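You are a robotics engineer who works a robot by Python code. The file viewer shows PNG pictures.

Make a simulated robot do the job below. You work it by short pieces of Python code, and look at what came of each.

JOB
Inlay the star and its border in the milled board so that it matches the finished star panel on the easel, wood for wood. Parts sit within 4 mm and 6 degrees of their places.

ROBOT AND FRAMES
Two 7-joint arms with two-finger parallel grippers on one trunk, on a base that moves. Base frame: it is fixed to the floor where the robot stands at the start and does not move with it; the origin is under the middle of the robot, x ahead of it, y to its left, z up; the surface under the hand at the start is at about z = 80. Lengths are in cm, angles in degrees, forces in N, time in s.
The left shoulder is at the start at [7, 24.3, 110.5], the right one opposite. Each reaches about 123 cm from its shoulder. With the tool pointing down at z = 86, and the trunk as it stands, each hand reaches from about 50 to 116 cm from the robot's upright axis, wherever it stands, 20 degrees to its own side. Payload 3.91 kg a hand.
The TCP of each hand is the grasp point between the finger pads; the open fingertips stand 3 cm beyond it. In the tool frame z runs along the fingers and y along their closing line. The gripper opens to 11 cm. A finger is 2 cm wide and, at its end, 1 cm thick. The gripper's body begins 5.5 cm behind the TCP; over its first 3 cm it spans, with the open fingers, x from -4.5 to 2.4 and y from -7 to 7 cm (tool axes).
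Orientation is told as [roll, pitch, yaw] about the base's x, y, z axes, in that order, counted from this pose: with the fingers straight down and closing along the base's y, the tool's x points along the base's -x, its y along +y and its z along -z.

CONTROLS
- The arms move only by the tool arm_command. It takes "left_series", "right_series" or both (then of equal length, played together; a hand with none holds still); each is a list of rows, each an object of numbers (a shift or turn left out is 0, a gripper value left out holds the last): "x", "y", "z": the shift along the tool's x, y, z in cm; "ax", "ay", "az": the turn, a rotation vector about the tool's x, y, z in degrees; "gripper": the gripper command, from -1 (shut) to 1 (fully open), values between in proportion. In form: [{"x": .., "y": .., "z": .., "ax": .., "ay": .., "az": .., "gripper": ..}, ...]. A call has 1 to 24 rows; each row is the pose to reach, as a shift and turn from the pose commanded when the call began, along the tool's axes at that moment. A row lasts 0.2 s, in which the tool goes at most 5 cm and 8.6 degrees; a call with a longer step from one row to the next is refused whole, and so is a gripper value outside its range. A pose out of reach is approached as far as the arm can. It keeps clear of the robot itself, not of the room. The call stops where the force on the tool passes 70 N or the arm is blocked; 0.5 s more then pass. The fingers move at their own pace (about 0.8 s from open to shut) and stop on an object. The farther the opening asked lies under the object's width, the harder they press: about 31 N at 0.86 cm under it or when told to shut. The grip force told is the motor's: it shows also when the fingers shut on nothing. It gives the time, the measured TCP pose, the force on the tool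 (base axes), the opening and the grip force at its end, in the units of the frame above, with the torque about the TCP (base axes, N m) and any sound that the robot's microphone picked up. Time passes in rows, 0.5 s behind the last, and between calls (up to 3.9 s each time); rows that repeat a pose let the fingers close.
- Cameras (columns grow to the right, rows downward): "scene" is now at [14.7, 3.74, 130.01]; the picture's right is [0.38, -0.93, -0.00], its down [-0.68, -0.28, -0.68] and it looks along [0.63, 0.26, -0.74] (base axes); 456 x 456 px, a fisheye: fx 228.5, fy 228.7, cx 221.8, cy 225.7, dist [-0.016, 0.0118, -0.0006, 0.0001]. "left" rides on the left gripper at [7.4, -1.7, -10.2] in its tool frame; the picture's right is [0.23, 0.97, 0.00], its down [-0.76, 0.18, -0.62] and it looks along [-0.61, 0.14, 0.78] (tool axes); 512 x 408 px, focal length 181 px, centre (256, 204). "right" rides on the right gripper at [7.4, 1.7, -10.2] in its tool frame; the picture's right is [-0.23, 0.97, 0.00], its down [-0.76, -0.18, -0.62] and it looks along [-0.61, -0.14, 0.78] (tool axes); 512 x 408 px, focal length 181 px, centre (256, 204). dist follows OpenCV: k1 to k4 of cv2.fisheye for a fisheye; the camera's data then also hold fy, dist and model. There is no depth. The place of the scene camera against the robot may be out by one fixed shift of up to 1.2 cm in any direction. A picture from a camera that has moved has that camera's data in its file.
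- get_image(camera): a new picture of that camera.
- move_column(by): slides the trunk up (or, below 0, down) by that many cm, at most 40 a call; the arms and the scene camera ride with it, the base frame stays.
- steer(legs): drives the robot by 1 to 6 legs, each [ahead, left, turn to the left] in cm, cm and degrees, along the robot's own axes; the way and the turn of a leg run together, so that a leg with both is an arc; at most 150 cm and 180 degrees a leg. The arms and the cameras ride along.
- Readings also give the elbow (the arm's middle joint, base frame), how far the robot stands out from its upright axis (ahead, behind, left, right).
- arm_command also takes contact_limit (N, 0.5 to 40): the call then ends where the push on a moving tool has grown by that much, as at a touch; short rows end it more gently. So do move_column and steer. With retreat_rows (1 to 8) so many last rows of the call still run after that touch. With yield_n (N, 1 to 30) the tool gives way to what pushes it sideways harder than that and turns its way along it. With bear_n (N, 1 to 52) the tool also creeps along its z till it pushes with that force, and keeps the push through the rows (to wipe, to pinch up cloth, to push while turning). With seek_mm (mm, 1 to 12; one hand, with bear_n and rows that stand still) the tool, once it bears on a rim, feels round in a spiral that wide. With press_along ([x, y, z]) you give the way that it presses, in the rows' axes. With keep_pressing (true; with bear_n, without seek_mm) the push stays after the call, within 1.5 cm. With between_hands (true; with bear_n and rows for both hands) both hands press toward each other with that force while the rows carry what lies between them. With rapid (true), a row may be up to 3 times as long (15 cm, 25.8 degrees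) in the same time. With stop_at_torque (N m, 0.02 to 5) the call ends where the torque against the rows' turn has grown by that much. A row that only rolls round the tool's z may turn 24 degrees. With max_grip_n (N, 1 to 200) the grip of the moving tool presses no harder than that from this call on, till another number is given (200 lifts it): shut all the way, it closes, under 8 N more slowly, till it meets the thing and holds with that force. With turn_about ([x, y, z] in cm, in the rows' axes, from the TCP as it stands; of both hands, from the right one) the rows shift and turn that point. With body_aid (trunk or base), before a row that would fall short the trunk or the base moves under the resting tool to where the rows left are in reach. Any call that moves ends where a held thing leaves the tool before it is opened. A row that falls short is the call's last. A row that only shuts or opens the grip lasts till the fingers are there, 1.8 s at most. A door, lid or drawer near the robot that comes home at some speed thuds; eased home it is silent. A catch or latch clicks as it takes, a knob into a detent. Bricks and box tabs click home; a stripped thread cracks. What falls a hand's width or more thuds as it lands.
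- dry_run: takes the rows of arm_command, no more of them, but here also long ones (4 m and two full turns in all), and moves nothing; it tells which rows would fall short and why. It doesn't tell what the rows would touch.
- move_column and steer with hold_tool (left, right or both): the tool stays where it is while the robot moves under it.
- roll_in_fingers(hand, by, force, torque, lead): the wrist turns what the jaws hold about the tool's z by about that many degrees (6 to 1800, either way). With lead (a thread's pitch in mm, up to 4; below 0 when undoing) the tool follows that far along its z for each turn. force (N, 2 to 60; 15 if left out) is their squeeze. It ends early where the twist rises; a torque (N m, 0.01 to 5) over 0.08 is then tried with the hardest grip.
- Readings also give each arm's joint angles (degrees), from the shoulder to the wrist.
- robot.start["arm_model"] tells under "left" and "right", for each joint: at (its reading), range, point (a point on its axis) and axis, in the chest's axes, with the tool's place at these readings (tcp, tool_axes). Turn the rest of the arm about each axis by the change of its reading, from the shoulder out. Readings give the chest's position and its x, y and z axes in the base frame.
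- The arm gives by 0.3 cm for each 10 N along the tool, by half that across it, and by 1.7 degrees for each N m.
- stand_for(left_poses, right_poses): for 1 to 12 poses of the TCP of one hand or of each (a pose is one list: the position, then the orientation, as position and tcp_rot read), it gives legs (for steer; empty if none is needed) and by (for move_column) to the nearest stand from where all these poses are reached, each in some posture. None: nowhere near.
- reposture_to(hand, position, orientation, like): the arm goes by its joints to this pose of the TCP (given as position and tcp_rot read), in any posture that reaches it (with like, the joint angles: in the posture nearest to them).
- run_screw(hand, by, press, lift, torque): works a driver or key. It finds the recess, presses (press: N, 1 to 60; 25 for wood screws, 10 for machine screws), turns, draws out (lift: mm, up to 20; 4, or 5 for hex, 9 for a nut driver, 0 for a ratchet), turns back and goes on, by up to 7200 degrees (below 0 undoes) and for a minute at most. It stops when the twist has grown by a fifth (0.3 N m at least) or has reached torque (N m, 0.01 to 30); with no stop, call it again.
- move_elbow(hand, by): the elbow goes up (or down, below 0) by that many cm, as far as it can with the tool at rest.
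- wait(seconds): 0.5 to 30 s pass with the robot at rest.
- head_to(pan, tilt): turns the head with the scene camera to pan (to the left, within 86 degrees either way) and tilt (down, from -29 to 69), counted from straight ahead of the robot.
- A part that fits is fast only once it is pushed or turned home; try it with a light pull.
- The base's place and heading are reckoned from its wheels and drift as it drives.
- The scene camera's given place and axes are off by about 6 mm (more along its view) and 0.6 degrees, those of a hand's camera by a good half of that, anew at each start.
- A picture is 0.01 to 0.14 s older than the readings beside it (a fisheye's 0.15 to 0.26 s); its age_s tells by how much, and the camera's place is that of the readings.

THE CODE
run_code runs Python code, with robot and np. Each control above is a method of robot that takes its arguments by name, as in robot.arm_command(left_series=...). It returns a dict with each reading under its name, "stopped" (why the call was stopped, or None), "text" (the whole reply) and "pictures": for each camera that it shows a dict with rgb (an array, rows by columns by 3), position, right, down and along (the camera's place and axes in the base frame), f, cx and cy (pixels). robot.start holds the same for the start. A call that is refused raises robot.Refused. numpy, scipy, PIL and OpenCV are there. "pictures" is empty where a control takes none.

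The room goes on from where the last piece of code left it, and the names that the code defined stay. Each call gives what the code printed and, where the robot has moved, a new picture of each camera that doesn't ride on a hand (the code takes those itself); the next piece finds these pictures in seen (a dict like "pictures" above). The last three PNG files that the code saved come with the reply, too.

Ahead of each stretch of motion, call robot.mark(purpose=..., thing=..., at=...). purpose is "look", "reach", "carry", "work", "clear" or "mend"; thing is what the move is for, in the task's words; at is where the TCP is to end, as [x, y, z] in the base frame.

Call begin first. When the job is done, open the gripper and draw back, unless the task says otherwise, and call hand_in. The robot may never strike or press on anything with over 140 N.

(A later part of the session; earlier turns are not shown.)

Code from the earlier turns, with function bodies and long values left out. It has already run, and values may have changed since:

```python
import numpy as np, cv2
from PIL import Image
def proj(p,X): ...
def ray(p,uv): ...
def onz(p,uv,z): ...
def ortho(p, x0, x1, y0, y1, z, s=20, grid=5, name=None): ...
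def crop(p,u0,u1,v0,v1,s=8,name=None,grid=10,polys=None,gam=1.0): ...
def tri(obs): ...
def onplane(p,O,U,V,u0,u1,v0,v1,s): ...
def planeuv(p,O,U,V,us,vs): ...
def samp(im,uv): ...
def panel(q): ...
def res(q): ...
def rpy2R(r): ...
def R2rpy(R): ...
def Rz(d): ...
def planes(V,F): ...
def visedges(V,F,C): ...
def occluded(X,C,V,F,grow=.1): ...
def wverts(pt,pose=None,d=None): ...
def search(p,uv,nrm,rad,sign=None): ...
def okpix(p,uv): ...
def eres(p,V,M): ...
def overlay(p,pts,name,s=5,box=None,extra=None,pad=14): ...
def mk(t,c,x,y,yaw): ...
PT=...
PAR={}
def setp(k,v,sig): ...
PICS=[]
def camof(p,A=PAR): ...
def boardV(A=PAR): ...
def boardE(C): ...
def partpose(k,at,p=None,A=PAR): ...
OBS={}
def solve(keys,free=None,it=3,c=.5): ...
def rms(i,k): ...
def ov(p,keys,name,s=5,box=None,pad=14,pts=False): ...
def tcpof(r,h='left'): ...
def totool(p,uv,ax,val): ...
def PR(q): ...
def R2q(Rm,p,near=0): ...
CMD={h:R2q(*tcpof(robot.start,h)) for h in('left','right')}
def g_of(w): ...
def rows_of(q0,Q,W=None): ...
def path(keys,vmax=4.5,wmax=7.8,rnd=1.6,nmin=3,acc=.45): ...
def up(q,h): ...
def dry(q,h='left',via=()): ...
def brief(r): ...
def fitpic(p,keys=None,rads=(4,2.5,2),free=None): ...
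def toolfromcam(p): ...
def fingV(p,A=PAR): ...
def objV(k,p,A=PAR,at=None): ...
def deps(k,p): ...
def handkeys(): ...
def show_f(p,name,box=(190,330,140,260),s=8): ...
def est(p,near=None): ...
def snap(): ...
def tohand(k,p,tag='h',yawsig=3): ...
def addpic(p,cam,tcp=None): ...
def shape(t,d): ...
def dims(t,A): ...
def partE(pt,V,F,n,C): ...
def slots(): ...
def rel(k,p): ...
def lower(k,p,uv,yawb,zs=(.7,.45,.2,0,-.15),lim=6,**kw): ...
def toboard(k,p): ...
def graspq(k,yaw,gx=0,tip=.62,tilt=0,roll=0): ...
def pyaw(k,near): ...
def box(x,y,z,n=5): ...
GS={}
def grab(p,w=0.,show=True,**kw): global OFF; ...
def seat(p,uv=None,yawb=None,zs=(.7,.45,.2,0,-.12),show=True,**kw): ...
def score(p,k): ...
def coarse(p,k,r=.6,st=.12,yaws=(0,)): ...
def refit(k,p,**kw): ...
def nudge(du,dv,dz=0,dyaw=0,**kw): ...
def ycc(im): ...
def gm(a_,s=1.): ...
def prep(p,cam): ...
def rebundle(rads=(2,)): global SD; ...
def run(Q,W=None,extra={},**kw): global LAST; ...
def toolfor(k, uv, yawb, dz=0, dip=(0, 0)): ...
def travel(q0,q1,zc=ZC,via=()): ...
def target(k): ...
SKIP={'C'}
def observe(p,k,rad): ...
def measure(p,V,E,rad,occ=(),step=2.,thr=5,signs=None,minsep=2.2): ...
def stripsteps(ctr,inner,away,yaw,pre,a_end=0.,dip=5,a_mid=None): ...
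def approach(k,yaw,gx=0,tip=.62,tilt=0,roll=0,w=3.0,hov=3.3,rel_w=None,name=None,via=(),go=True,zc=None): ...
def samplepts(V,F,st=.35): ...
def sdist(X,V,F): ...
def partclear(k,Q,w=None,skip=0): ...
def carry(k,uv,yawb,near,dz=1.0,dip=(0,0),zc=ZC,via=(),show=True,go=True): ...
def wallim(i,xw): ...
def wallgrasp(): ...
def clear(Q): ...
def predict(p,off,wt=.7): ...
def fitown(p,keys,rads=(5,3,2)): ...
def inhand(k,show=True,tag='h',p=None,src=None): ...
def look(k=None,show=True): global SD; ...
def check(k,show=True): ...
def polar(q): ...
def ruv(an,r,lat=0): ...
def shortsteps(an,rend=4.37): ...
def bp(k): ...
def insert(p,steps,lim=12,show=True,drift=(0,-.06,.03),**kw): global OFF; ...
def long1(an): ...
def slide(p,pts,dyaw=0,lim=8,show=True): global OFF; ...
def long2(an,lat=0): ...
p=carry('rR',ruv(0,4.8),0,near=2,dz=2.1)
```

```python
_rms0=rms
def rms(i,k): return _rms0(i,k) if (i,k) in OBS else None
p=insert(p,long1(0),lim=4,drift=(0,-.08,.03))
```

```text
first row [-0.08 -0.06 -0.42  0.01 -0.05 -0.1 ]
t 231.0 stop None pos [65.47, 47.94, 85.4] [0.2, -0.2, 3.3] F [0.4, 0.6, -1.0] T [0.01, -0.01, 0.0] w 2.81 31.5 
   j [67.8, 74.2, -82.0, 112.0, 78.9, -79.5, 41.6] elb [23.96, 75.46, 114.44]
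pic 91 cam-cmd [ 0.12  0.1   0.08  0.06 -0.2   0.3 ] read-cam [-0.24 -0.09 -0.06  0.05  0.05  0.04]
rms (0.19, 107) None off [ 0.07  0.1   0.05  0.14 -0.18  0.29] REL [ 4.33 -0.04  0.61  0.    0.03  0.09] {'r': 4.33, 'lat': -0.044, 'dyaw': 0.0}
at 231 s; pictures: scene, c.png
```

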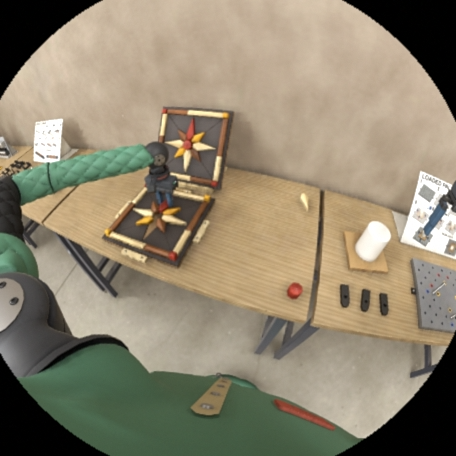

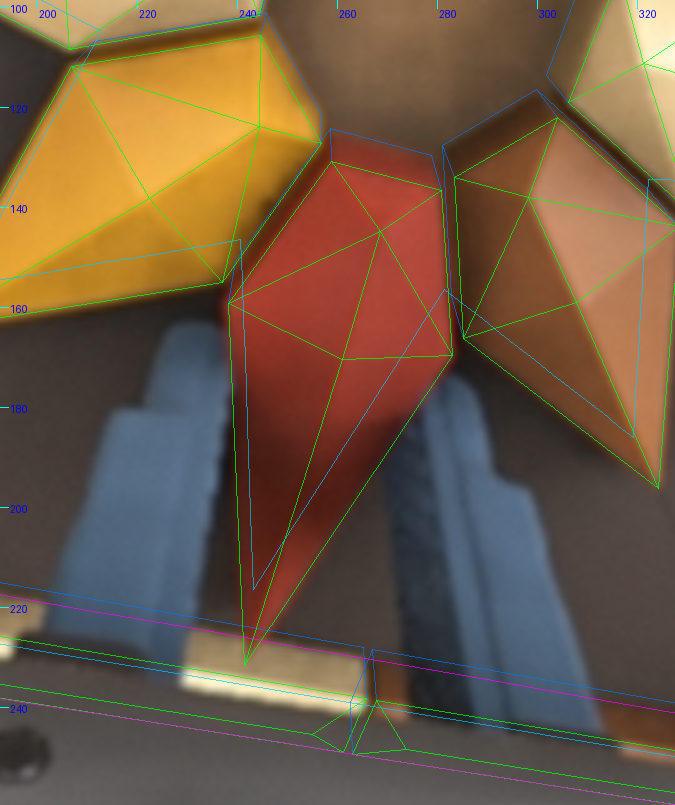

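```python
import inspect
print(long2(0), long1(0))
print(GS.keys(), CMD['left'])
```

```text
[(np.float64(4.15), np.float64(0.0), 0.57), (np.float64(4.07), np.float64(0.0), 0.46), (np.float64(4.07), np.float64(0.0), 0.25), (np.float64(4.12), np.float64(0.0), 0.1), (np.float64(4.26), np.float64(0.0), 0.01), (np.float64(4.35), np.float64(0.0), -0.06)] [(np.float64(4.75), np.float64(0.0), 1.75, 0, 0, 0), (np.float64(4.62), np.float64(0.0), 1.2, 0, 0, 0), (np.float64(4.48), np.float64(0.0), 0.75, 0, 0, 0), (np.float64(4.42), np.float64(0.0), 0.62, 0, 0, 0)]
dict_keys(['k', 'yaw', 'gx', 'tip', 'tilt', 'roll', 'w', 'name', 'uv', 'yawb']) [65.59 47.92 85.38  3.19  0.37 -0.53]
at 231 s; pictures: none, as the robot has not moved
```

```python
p=slide(p,long2(0))
```

```text
t 232.5 stop None pos [65.49, 48.02, 84.85] [0.2, -0.2, 3.2] F [-1.9, 1.0, 1.6] T [0.05, 0.09, -0.08] w 2.81 31.0 
   j [67.3, 74.1, -82.1, 111.7, 78.5, -79.2, 41.5] elb [24.15, 75.26, 114.31]
pic 92 cam-cmd [-0.08  0.14  0.11  0.08 -0.09  0.48] read-cam [-0.04 -0.09  0.02 -0.06 -0.06 -0.14]
rms (0.22, 110) None off [-0.02  0.07  0.05  0.07 -0.13  0.41] REL [ 4.25 -0.02 -0.06 -0.07  0.09  0.2 ] {'r': 4.248, 'lat': -0.022, 'dyaw': -0.07}
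at 232 s; pictures: scene, c.png
```

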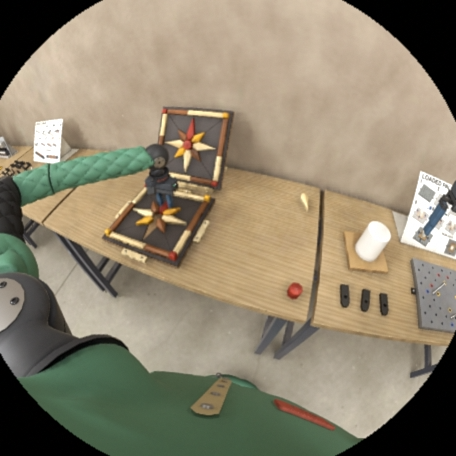

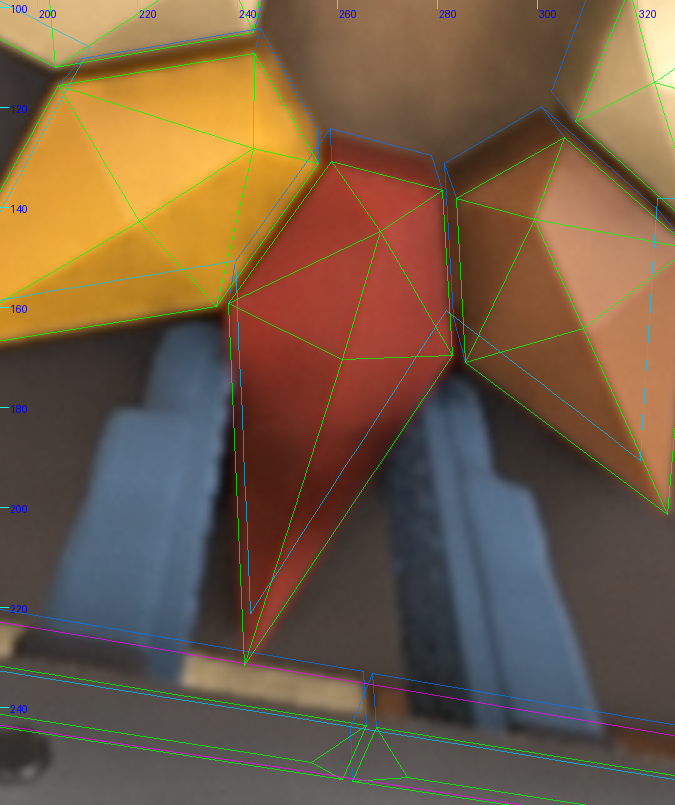

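```python
toboard('rR',p)
OFF=np.array([-.05,.05,.1,-.1,-.3,.3])
if approach('cR3',18,gx=1.95,tip=.65,rel_w=3.7,name='long cream ray',hov=2.8,w=4.1): p=target('cR3')
```

```text
rows 17 clear (6.12, 7.39) (27.42, 7.42) g [89.4  -1.37 83.63 18.14  0.    0.  ]
t 236.9 stop None pos [89.19, -1.51, 86.67] [0.2, 0.0, 18.0] F [0.1, -0.7, 0.5] T [-0.02, 0.01, -0.04] w 4.1 0.0 
   j [75.4, 19.0, -82.7, 76.3, 75.6, -88.8, 74.6] elb [57.76, 38.64, 108.33]
pic 93 cam-cmd [-0.07 -0.08  0.22 -0.21 -0.08  0.33] read-cam [-0.2  -0.01  0.12 -0.03 -0.03  0.04]
{'cR3': (0.18, 88)}
off [-0.05 -0.06  0.14 -0.23 -0.09  0.33] sd [0.03 0.04 0.08 0.08 0.08 0.08]
cR3@t [  91.26   -0.76 -161.84] [0.02 0.02 0.07]
coarse cR3 [0. 0. 0.] 7.32
at 237 s; pictures: scene, a.png
```

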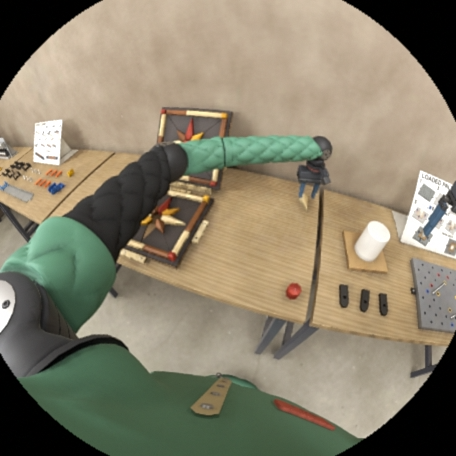

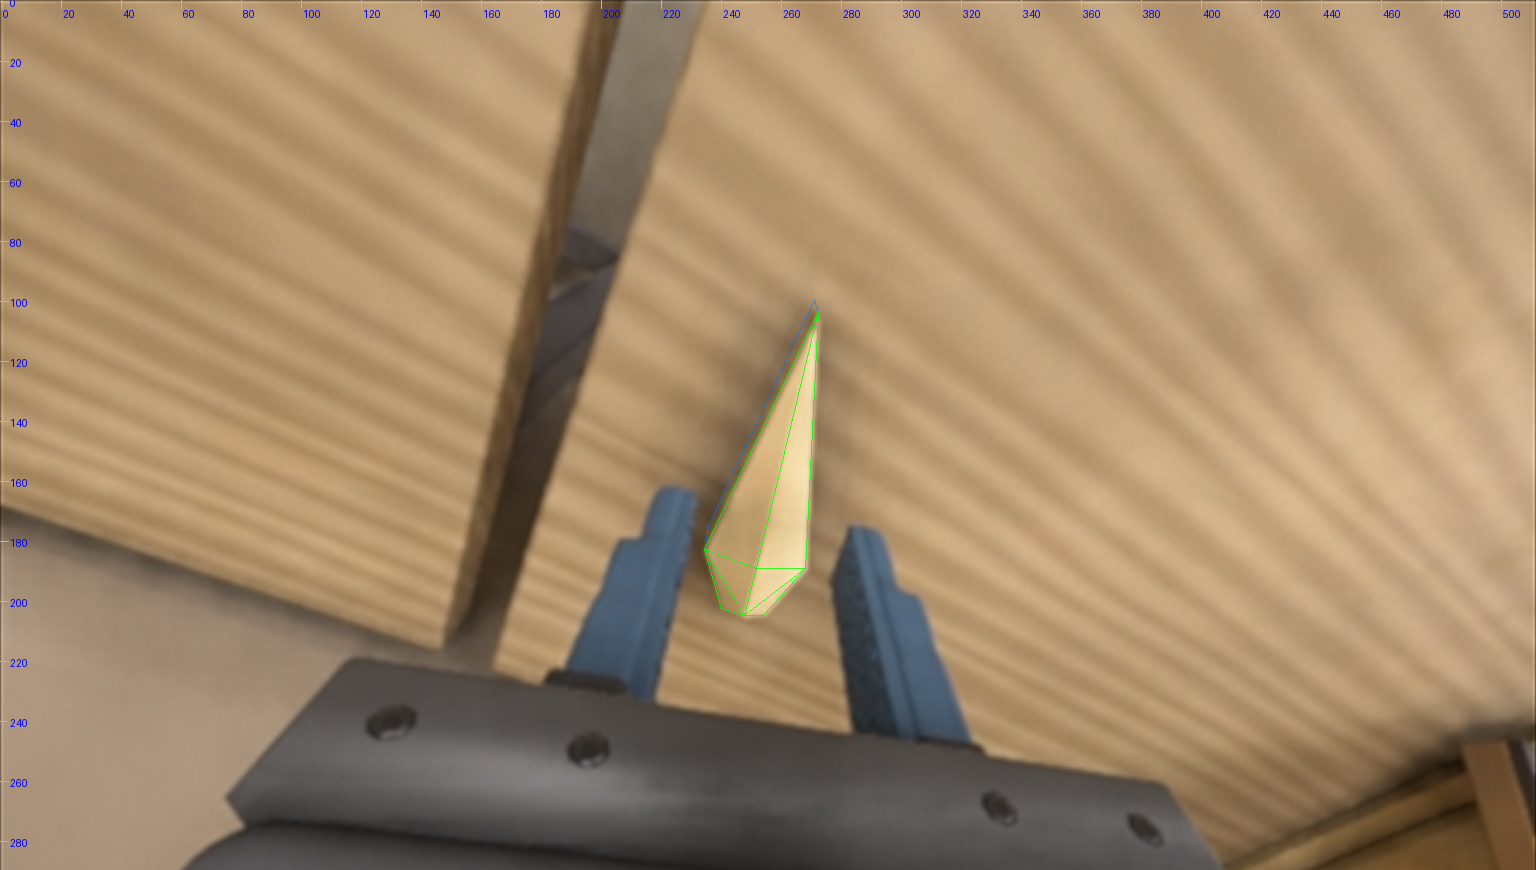

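```python
p=grab(p)
```

```text
corr [ 0.01  0.11 -2.83  0.15 -0.21 -0.03] clear (27.42, 7.41)
t 238.5 stop None pos [89.26, -1.24, 83.66] [-0.1, 0.0, 18.5] F [0.3, 0.6, -1.5] T [0.01, -0.01, -0.02] w 2.84 31.0 
   j [73.6, 18.9, -82.9, 75.4, 74.3, -87.1, 74.4] elb [57.11, 38.25, 106.43]
pic 94 cam-cmd [-0.05  0.06  0.22  0.17 -0.34  0.28] read-cam [-0.15  0.02 -0.06 -0.06  0.16  0.02]
{} off [-0.05 -0.02  0.16  0.17 -0.34  0.28]
in hand from table pose [-1.94 -0.03  3.58] yaw off 0.4056843591707775
coarse cR3 [0. 0. 0. 0. 0. 0.] 6.27
cR3@h [-1.9   0.01  3.58 -0.13  0.   -0.42] [0.03 0.02 0.04 0.39 0.39 0.19] (0.23, 116)
at 238 s; pictures: scene, b.png
```

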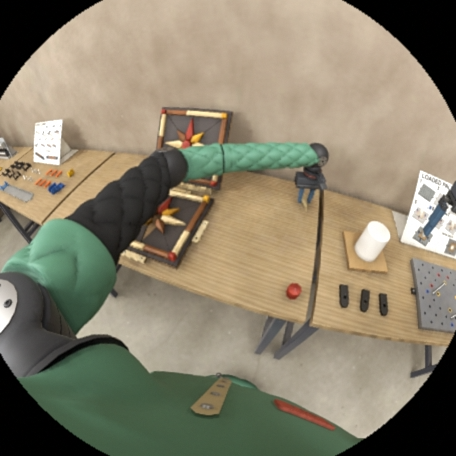

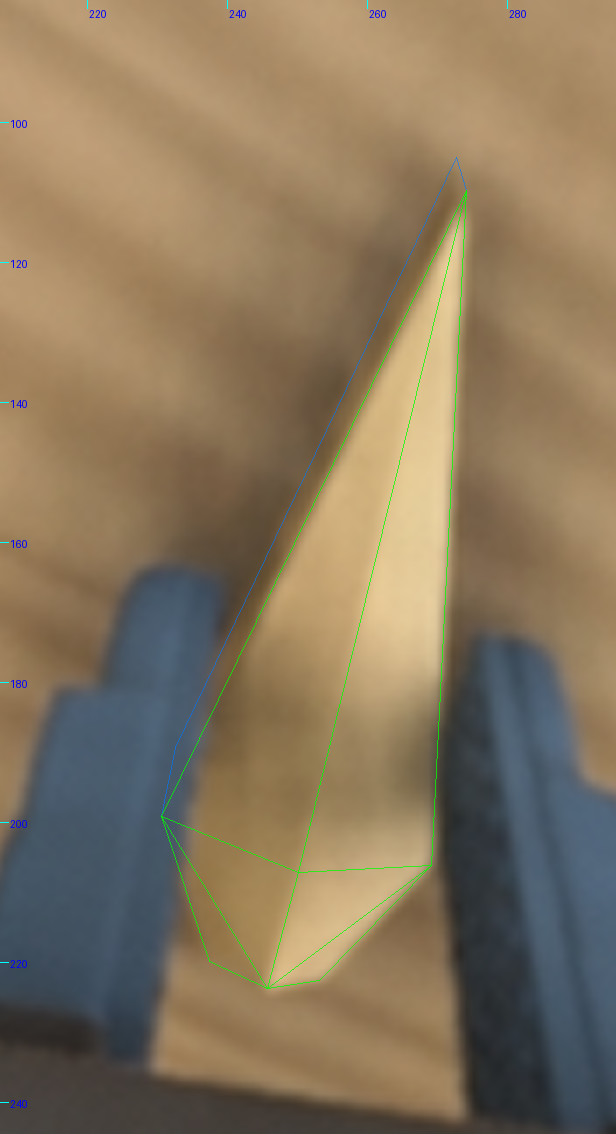

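```python
OFFB=np.array([.05,.12,0.03,0,-.25,.35]); p=carry('cR3',ruv(180,4.8),180,near=2,dz=2.1)
```

```text
rows 18 clear (11.2, 7.37) (23.9, 43.36) {'cL2': 0.77, 'bR1': 0.67, 'yR2': 0.67, 'easel': 8.6} q [52.77 47.58 87.06  1.91 -0.39  0.02]
t 243.2 stop None pos [52.69, 47.42, 87.19] [-0.5, -0.2, 2.2] F [-0.2, -0.6, -1.1] T [0.02, -0.03, -0.02] w 2.84 30.7 
   j [63.4, 85.9, -80.9, 127.6, 77.6, -76.8, 45.0] elb [13.96, 77.86, 118.17]
pic 95 cam-cmd [ 0.1   0.    0.24  0.16 -0.22  0.17] read-cam [-0.13 -0.04 -0.08  0.14 -0.14 -0.06]
{'bL1': (0.07, 30), 'bL2': (0.13, 182), 'cL2': (0.37, 231), 'cS1': (0.25, 206), 'bS1': (0.28, 212), 'rB2': (0.27, 68), 'yB1': (0.11, 56), 'cR1': (0.33, 18), 'cR2': (0.63, 54), 'cR3': (0.33, 118), 'bR1': (0.33, 34), 'bR2': (0.87, 5), 'yR2': (0.57, 15), 'board': (0.26, 38)}
off [ 0.08  0.12  0.13  0.14 -0.27  0.17] sd [0.03 0.02 0.01 0.05 0.04 0.03]
cR3@h [-1.9   0.01  3.57 -0.28 -0.01 -0.28] [0.03 0.02 0.03 0.37 0.39 0.14]
rel [  -4.76    0.      2.22 -180.      0.13   -0.19] target [-4.8  0. ] 180
at 243 s; pictures: scene, a.png
```

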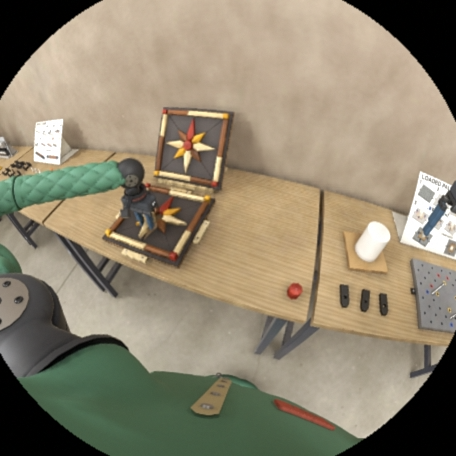

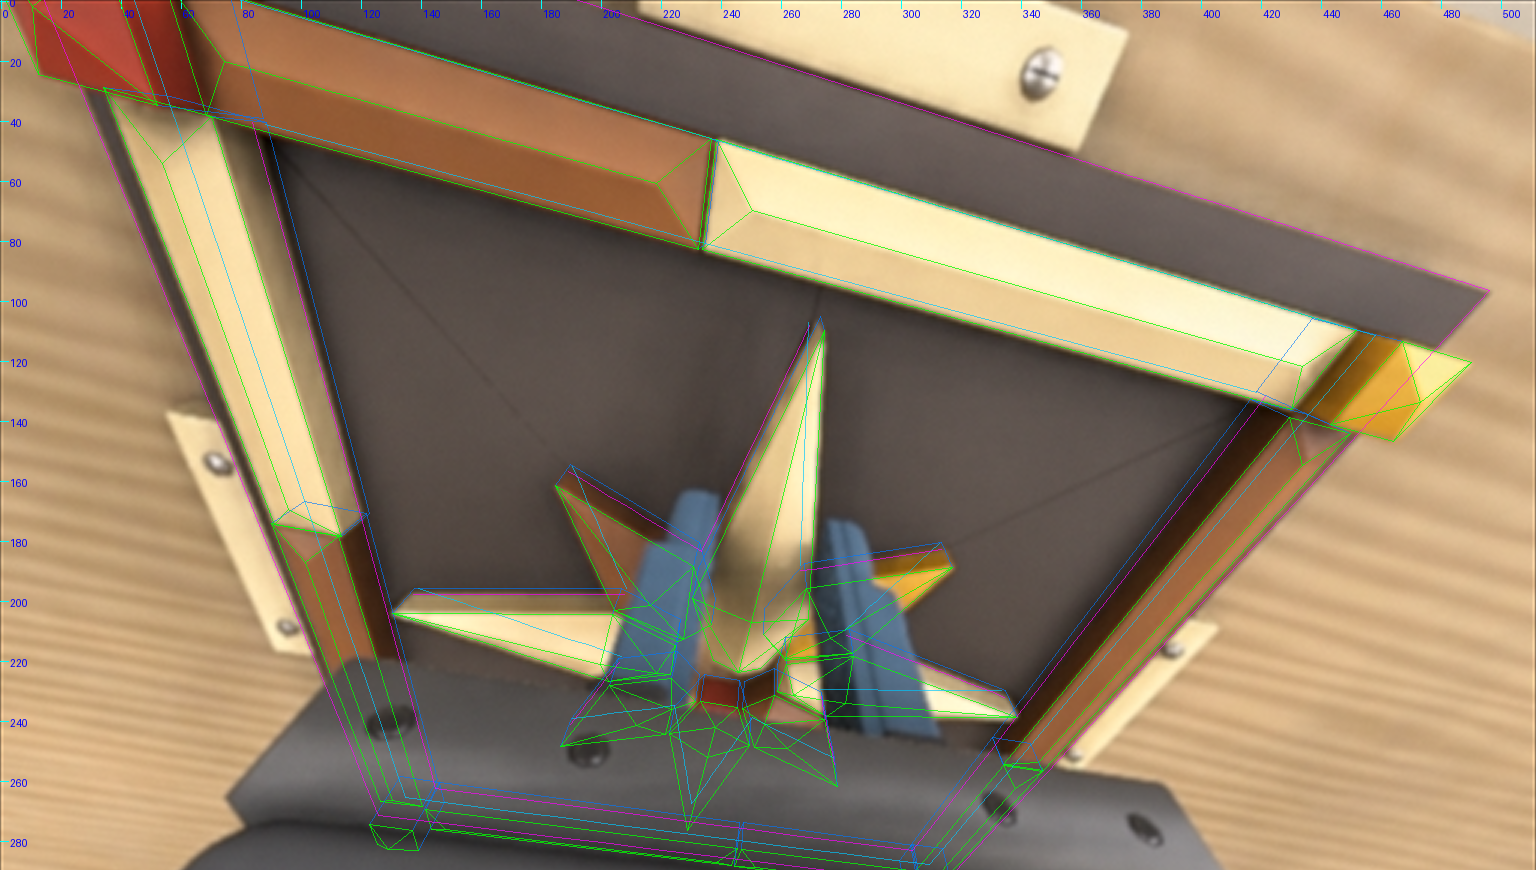

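```python
p=insert(p,long1(180),lim=4,drift=(0,-.05,.03))
```

```text
first row [ 0.03  0.06 -0.49 -0.   -0.14  0.19]
t 244.4 stop None pos [53.1, 47.46, 85.5] [-0.6, 0.2, 1.7] F [0.5, 0.2, -0.5] T [0.0, -0.02, 0.01] w 2.84 31.5 
   j [62.3, 85.0, -81.4, 126.4, 76.9, -75.7, 44.5] elb [14.67, 77.74, 117.64]
pic 96 cam-cmd [ 0.04  0.13  0.11 -0.14 -0.38  0.46] read-cam [-0.02 -0.2  -0.02 -0.06  0.05 -0.13]
rms (0.32, 112) (0.43, 36) off [ 0.13  0.1   0.05 -0.18 -0.43  0.39] REL [ -4.38   0.01   0.5  179.68  -0.16   0.22] {'r': 4.382, 'lat': -0.008, 'dyaw': -0.32}
at 244 s; pictures: scene, c.png
```

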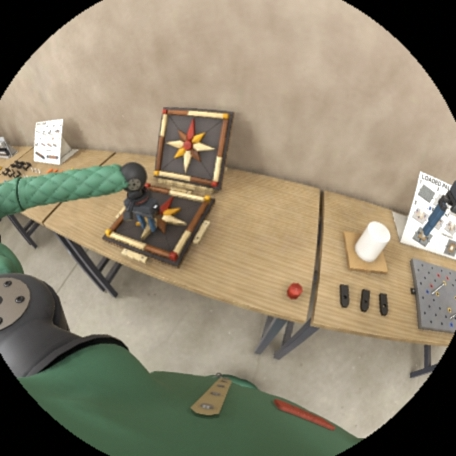

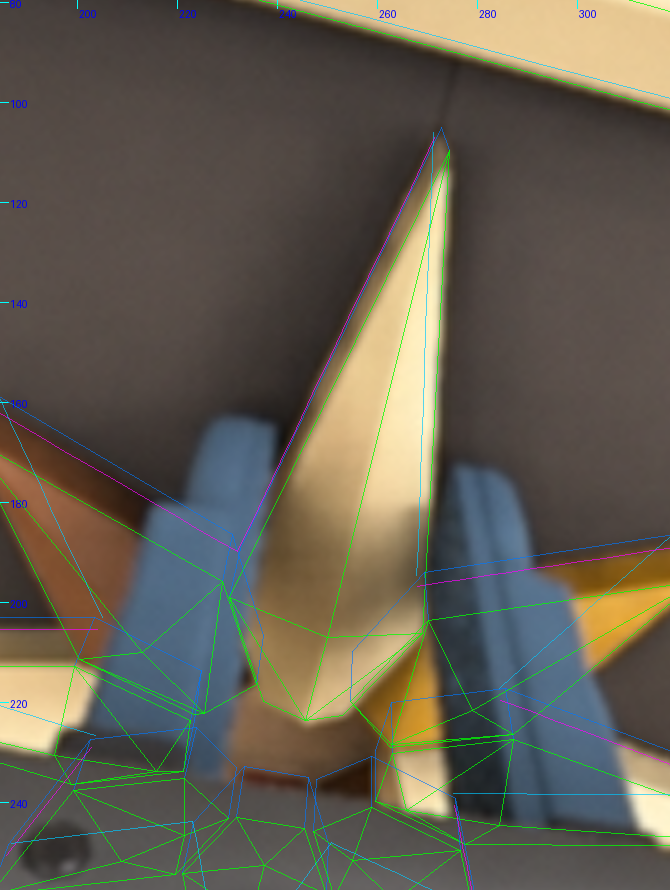

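```python
p=slide(p,[(*ruv(180,r_,0),z) for r_,z in((4.17,.5),(4.08,.42),(4.08,.24),(4.13,.1),(4.27,.01),(4.38,-.06))],dyaw=.2)
```

```text
t 246.1 stop None pos [53.04, 47.42, 85.0] [-0.7, -0.1, 1.8] F [1.2, 1.2, 1.1] T [0.03, -0.08, 0.01] w 2.84 31.0 
   j [61.9, 84.8, -81.6, 126.2, 76.3, -75.2, 44.7] elb [14.59, 77.76, 117.52]
pic 97 cam-cmd [ 0.3   0.17  0.16 -0.33 -0.27  0.18] read-cam [-0.34 -0.26 -0.01  0.02 -0.15 -0.16]
rms (0.33, 109) (0.33, 33) off [ 0.2   0.1   0.12 -0.29 -0.33  0.18] REL [ -4.3   -0.     0.01 179.77  -0.06   0.01] {'r': 4.303, 'lat': 0.005, 'dyaw': -0.23}
at 246 s; pictures: scene, c.png
```

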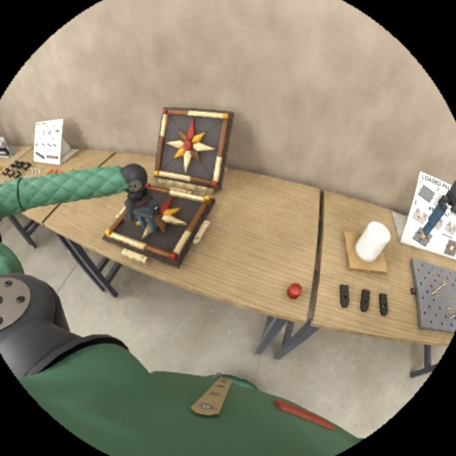

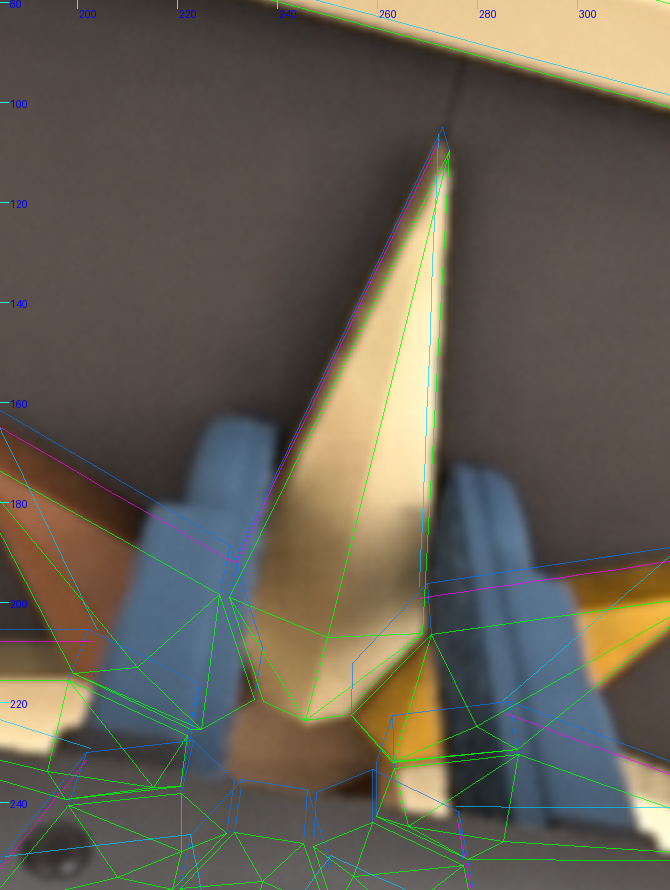

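```python
toboard('cR3',p)
names=[n for n,v in list(globals().items()) if inspect.isfunction(v) and v.__module__ in (None,'__main__',globals().get('__name__'))]
print(names)
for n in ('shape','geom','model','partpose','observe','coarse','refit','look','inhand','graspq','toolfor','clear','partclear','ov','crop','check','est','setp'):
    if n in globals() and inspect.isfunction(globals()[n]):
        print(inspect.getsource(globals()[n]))
print(PT['C'],PAR['C@t'],PAR['dC'])
```

```text
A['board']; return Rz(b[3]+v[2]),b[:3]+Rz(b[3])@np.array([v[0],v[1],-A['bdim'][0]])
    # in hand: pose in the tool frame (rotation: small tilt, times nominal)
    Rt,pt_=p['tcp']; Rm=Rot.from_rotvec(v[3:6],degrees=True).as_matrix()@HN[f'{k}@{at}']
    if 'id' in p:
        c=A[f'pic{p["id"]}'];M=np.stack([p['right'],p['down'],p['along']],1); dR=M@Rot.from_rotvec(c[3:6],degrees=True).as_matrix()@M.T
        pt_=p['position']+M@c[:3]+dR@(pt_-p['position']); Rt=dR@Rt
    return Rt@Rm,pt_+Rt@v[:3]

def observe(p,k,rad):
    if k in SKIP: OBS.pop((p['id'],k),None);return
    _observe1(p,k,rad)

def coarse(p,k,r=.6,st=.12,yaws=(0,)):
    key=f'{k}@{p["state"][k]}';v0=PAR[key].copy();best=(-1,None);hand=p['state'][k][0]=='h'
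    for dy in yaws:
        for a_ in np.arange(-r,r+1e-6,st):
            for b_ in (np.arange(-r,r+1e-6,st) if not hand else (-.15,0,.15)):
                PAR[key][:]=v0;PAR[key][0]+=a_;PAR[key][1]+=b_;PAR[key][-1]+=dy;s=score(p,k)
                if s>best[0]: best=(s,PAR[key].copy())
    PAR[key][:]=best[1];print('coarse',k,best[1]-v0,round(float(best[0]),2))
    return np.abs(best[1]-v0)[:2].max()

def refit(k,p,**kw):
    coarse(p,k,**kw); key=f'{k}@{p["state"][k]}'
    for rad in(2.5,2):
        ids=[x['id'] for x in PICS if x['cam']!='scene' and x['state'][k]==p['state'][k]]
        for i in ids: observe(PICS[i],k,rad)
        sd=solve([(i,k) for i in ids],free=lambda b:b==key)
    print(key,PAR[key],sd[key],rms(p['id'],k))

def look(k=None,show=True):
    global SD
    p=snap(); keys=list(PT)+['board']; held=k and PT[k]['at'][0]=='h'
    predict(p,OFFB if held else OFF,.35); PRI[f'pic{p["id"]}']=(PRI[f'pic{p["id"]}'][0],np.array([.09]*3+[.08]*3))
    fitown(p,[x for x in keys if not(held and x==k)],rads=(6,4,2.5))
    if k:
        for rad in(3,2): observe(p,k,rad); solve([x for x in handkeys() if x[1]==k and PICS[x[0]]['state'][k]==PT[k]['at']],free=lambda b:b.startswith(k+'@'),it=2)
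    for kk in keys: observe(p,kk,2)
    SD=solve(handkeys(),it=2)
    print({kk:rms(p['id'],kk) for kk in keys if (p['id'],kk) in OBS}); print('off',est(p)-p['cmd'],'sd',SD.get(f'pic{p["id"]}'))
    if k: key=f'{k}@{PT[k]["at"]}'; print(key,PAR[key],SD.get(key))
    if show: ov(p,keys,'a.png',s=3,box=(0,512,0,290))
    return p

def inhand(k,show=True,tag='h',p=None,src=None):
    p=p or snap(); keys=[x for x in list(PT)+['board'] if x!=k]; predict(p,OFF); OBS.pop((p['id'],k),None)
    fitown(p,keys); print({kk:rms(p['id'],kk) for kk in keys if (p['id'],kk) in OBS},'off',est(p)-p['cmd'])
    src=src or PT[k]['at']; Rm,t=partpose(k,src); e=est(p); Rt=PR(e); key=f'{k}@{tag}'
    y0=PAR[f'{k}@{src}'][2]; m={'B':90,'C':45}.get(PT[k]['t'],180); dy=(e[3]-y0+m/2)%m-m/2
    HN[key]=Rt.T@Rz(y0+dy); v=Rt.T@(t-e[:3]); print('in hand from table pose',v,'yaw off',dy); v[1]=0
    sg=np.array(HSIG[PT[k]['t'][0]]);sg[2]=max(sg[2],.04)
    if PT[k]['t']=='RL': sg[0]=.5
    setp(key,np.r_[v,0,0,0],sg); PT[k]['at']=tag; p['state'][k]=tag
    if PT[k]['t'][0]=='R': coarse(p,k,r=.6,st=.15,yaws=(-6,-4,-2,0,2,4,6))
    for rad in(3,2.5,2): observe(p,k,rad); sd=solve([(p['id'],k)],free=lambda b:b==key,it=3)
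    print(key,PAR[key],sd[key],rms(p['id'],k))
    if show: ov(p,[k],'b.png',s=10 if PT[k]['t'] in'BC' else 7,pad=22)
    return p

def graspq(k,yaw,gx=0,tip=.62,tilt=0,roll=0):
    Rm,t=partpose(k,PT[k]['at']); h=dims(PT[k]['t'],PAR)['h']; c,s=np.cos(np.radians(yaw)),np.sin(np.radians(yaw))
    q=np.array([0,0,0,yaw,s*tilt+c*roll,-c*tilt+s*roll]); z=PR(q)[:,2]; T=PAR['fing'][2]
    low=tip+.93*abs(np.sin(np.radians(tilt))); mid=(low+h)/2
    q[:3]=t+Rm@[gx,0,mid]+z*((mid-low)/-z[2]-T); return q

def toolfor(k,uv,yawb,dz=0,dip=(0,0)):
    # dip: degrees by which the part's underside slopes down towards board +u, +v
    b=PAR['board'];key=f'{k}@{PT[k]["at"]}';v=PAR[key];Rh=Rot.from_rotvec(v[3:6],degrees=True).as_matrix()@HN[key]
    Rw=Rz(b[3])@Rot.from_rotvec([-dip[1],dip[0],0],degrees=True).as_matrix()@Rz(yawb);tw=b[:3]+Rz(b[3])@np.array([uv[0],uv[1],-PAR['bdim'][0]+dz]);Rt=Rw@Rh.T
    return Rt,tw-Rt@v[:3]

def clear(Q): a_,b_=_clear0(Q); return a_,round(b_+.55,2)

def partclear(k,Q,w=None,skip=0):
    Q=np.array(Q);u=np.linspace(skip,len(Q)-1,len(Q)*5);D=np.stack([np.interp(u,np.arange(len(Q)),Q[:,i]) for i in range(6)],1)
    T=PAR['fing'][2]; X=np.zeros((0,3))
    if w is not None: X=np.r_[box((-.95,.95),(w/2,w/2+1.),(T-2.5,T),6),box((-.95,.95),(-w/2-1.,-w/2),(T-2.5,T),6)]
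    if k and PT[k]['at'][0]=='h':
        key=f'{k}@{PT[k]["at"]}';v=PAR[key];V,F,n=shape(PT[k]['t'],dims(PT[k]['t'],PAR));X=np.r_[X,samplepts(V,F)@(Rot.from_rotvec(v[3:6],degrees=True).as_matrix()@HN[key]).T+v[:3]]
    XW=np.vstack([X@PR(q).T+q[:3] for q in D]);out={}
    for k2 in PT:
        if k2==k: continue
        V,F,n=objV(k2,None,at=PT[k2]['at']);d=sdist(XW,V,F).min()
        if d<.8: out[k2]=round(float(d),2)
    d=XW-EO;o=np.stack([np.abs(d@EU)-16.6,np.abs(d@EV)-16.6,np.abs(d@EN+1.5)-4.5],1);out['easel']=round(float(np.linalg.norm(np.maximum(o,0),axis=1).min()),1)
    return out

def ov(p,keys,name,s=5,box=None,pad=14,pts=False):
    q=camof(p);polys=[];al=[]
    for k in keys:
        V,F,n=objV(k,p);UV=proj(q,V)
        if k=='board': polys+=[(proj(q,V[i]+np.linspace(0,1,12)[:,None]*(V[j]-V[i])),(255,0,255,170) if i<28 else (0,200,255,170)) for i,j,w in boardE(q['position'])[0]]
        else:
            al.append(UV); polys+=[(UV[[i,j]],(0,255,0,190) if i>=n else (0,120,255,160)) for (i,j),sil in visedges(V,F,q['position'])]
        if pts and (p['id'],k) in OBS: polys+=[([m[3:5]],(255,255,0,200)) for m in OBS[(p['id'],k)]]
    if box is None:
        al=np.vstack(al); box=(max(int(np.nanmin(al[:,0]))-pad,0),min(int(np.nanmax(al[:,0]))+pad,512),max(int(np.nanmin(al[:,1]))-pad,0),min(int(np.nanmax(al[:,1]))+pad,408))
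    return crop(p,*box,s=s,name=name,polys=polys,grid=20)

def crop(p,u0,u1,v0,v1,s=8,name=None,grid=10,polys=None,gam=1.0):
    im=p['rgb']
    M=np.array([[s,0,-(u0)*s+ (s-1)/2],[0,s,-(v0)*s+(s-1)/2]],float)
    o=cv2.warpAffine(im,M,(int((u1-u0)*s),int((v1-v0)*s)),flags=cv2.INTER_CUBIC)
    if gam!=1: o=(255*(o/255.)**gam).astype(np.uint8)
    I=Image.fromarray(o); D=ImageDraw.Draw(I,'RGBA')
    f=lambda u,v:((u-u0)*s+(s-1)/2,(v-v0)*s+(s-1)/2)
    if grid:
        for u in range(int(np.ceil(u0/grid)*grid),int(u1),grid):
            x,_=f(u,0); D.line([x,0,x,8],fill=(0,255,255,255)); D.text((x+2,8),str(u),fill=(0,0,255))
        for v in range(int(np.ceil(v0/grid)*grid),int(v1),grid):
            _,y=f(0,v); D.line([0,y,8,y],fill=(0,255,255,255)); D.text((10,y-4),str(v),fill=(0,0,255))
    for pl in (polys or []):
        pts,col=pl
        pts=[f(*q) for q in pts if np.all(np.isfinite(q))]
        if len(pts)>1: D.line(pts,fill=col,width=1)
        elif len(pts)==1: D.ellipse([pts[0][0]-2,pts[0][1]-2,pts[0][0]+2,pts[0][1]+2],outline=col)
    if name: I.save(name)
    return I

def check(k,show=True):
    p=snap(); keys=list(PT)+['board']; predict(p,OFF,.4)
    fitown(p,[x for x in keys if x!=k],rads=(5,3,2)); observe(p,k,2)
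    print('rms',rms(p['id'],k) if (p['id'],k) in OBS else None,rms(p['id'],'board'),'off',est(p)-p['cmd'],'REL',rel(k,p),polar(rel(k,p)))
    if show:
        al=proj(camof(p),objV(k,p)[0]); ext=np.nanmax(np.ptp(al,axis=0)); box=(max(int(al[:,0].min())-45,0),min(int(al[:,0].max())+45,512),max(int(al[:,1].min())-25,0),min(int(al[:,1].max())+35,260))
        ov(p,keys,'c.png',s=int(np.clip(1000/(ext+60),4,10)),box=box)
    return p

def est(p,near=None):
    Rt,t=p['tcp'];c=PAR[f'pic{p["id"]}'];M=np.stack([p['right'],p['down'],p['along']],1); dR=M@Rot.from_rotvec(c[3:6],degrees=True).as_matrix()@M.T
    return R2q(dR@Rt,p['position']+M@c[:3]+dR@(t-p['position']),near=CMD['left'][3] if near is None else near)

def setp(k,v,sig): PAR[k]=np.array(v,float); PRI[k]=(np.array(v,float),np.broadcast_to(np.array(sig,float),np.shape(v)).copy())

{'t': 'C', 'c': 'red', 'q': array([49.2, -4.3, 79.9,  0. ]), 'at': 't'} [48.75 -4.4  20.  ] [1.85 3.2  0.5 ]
at 246 s; pictures: none, as the robot has not moved
```

```python
c=np.array([[48.75,-4.4,81.8]]);L=[]
for x in PICS:
    if x['cam']=='scene': continue
    try: uv=proj(camof(x),c)[0]
    except Exception as e: continue
    if np.all(np.isfinite(uv)) and 10<uv[0]<502 and 10<uv[1]<398:
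        d=np.linalg.norm(x['position']-c[0]); L.append((round(d,1),x['id'],uv.round()))
L.sort(key=lambda t:t[0]);print(L)
ims=[crop(PICS[i],uv[0]-25,uv[0]+25,uv[1]-25,uv[1]+25,s=8) for d,i,uv in L[:8]]
I=Image.new('RGB',(1600,800))
for j,im in enumerate(ims): I.paste(im,(400*(j%4),400*(j//4)))
I.save('a.png')
s_=seen['scene'];crop(s_,270,320,265,315,s=14,name='b.png');crop(s_,160,220,110,180,s=12,name='c.png')
```

```text
[(np.float64(27.2), 29, array([ 25., 222.])), (np.float64(28.3), 28, array([ 54., 202.])), (np.float64(32.6), 36, array([ 29., 217.])), (np.float64(52.9), 27, array([218., 339.])), (np.float64(54.1), 26, array([218., 335.])), (np.float64(55.5), 82, array([155., 336.])), (np.float64(55.6), 79, array([158., 325.])), (np.float64(55.6), 80, array([156., 332.])), (np.float64(55.7), 81, array([156., 336.])), (np.float64(61.2), 52, array([ 91., 333.])), (np.float64(61.8), 51, array([ 91., 334.])), (np.float64(65.3), 34, array([215., 345.])), (np.float64(65.5), 35, array([213., 353.])), (np.float64(71.5), 42, array([101., 356.])), (np.float64(72.6), 44, array([108., 349.])), (np.float64(72.7), 43, array([108., 349.]))]
at 246 s; pictures: a.png, b.png, c.png
```

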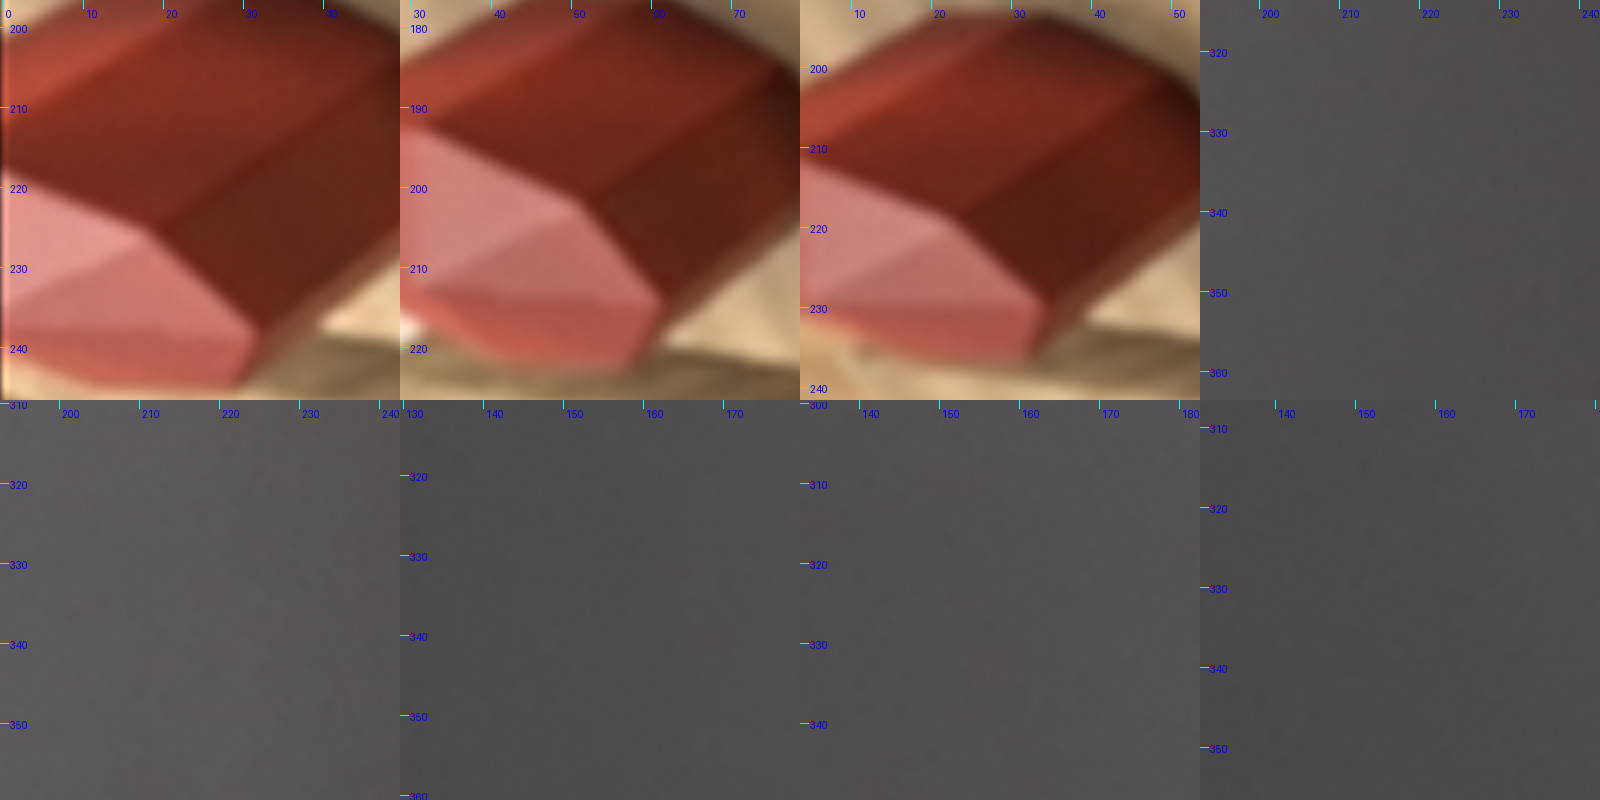

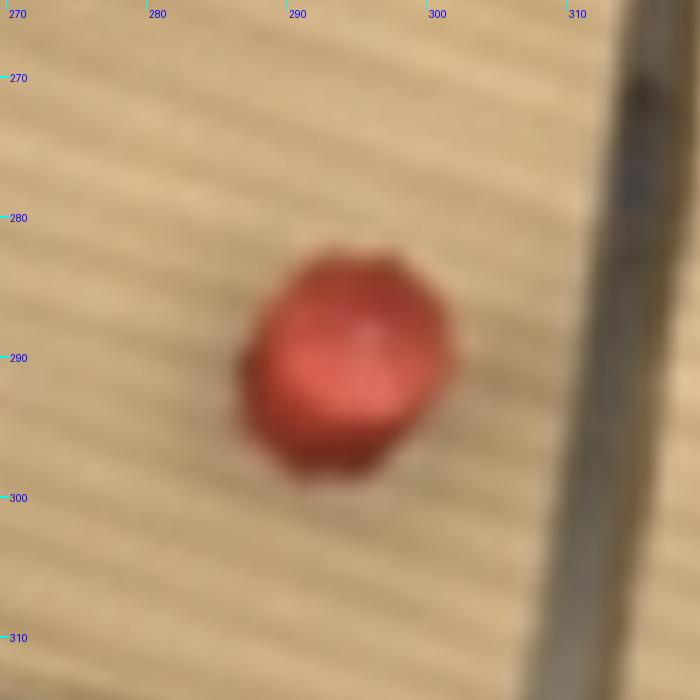

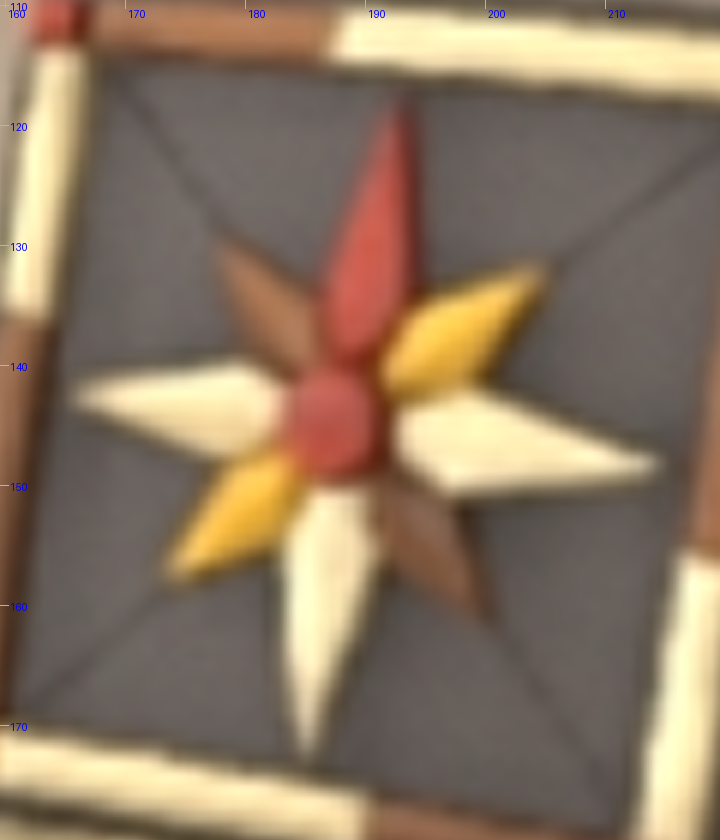

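```python
SKIP.discard('C')
ids=[28,29,36,32,67]
for i in ids: print(i,PICS[i]['state']['C'],proj(camof(PICS[i]),c)[0],PAR.get(f'pic{i}'))
def sheet(ids,name='a.png'):
    I=Image.new('RGB',(1600,1000))
    for j,i in enumerate(ids):
        uv=proj(camof(PICS[i]),c)[0]; u0=int(max(uv[0]-52,0)); v0=int(max(uv[1]-50,0))
        I.paste(ov(PICS[i],['C'],None,s=5,box=(u0,u0+105,v0,v0+100)),(530*(j%3),500*(j//3)))
    I.save(name)
sheet(ids)
```

```text
28 t [ 54.08 201.78] [ 0.09  0.09  0.02  0.01 -0.04  0.04]
29 t [ 25.46 222.38] [ 0.02 -0.03  0.01 -0.04  0.03 -0.01]
36 t [ 28.85 217.49] [-0.01  0.01 -0.   -0.08 -0.09 -0.03]
32 t [280.66 -37.45] [-0.13 -0.01 -0.06  0.02 -0.06 -0.04]
67 t [287.78  -4.46] [-0.01  0.01 -0.01  0.01 -0.08  0.07]
at 246 s; pictures: a.png
```

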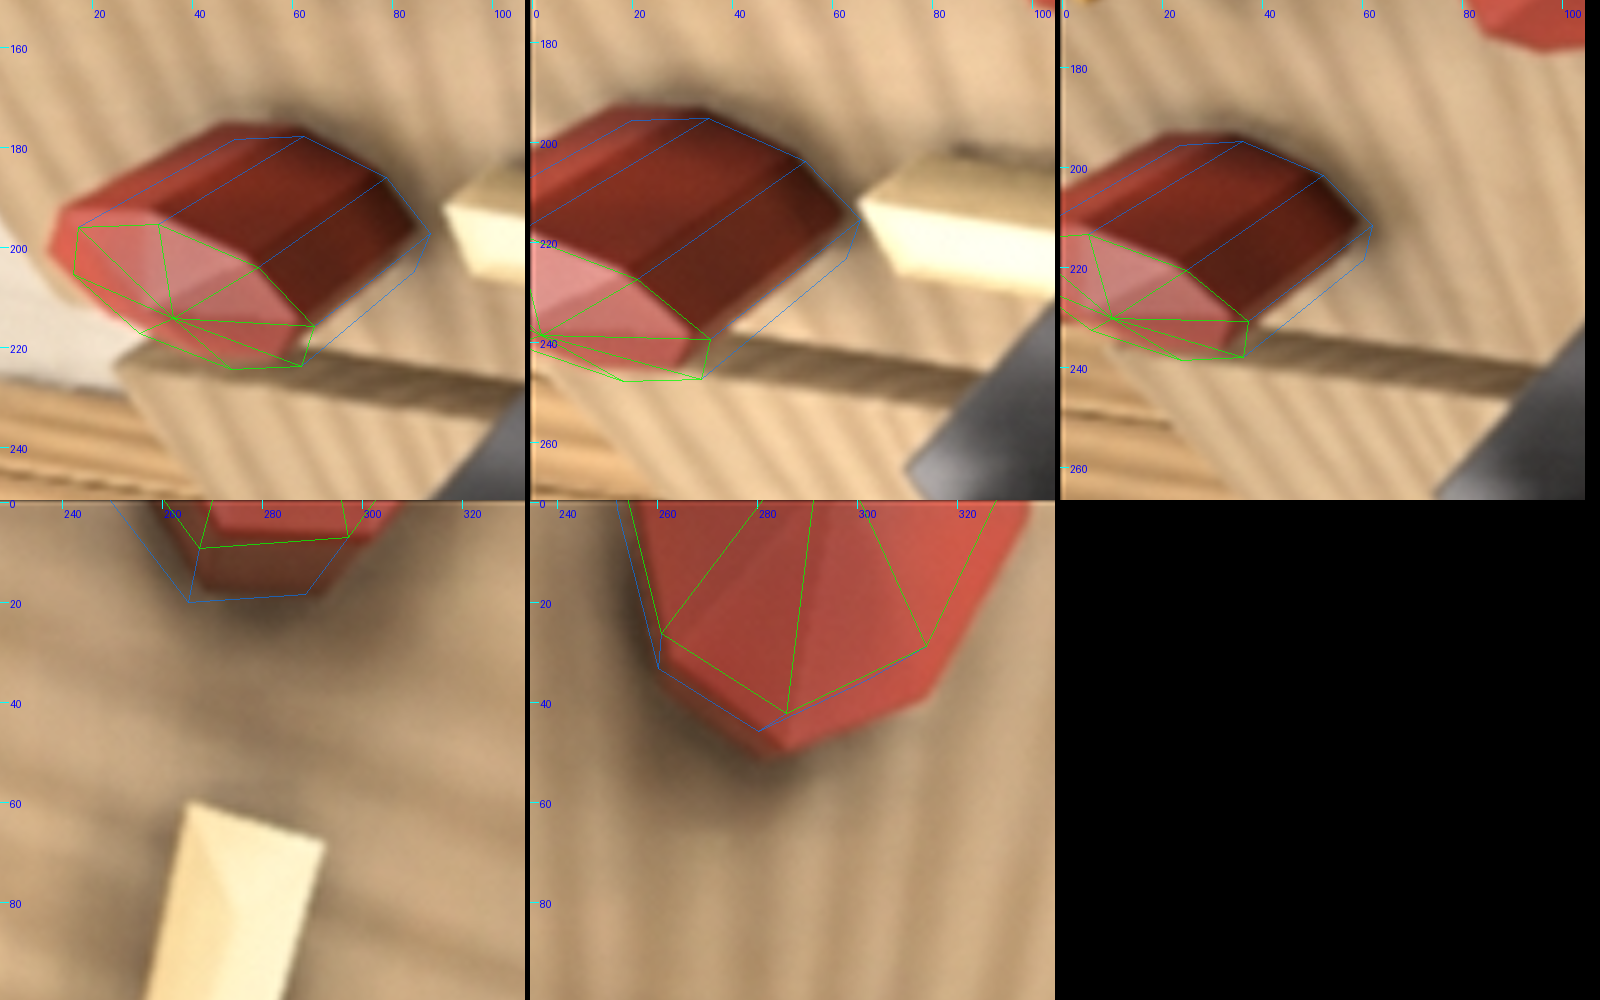

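```python
from scipy.optimize import minimize
def sc(x):
    PAR['C@t'][:]=x[:3];PAR['dC'][:]=x[3:]
    return -sum(score(PICS[i],'C') for i in ids)
best=None
for dx in (-.3,0):
  for dy in (0,.3):
    for h in (3.2,3.45):
        x0=np.array([48.75+dx,-4.4+dy,20,1.88,h,.6])
        r_=minimize(sc,x0,method='Nelder-Mead',options=dict(initial_simplex=np.vstack([x0,x0+np.diag([.15,.15,3,.05,.15,.15])]),maxfev=250))
        print(r_.x,r_.fun)
        if best is None or r_.fun<best.fun: best=r_
sc(best.x)
for rad in(3,2,2):
    for i in ids: observe(PICS[i],'C',rad)
    sd=solve([(i,'C') for i in ids],free=lambda b:b in('C@t','dC'))
print(PAR['C@t'],PAR['dC'],sd,[rms(i,'C') for i in ids if (i,'C') in OBS]); sheet(ids)
```

```text
[48.55 -4.1  15.43  1.87  3.23  0.64] -25.242719083163728
[48.55 -4.11 15.61  1.87  3.22  0.68] -25.261555678608634
[48.55 -4.11 15.7   1.87  3.22  0.69] -25.265942125325253
[48.54 -4.11 15.45  1.88  3.22  0.93] -25.531725110692253
[48.55 -4.11 15.69  1.87  3.21  1.03] -25.53512092060277
[48.55 -4.11 15.74  1.87  3.23  0.66] -25.246957177924322
[48.55 -4.1  15.64  1.87  3.23  1.  ] -25.570145555798096
[48.56 -4.08 15.31  1.86  3.24  0.89] -25.51470811276105
[48.56 -4.09 15.38] [1.86 3.22 0.63] {'C@t': array([0.01, 0.01, 0.49]), 'dC': array([0.01, 0.01, 0.07])} [(0.16, 114), (0.13, 113), (0.11, 95), (0.3, 30), (0.2, 66)]
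at 246 s; pictures: a.png
```

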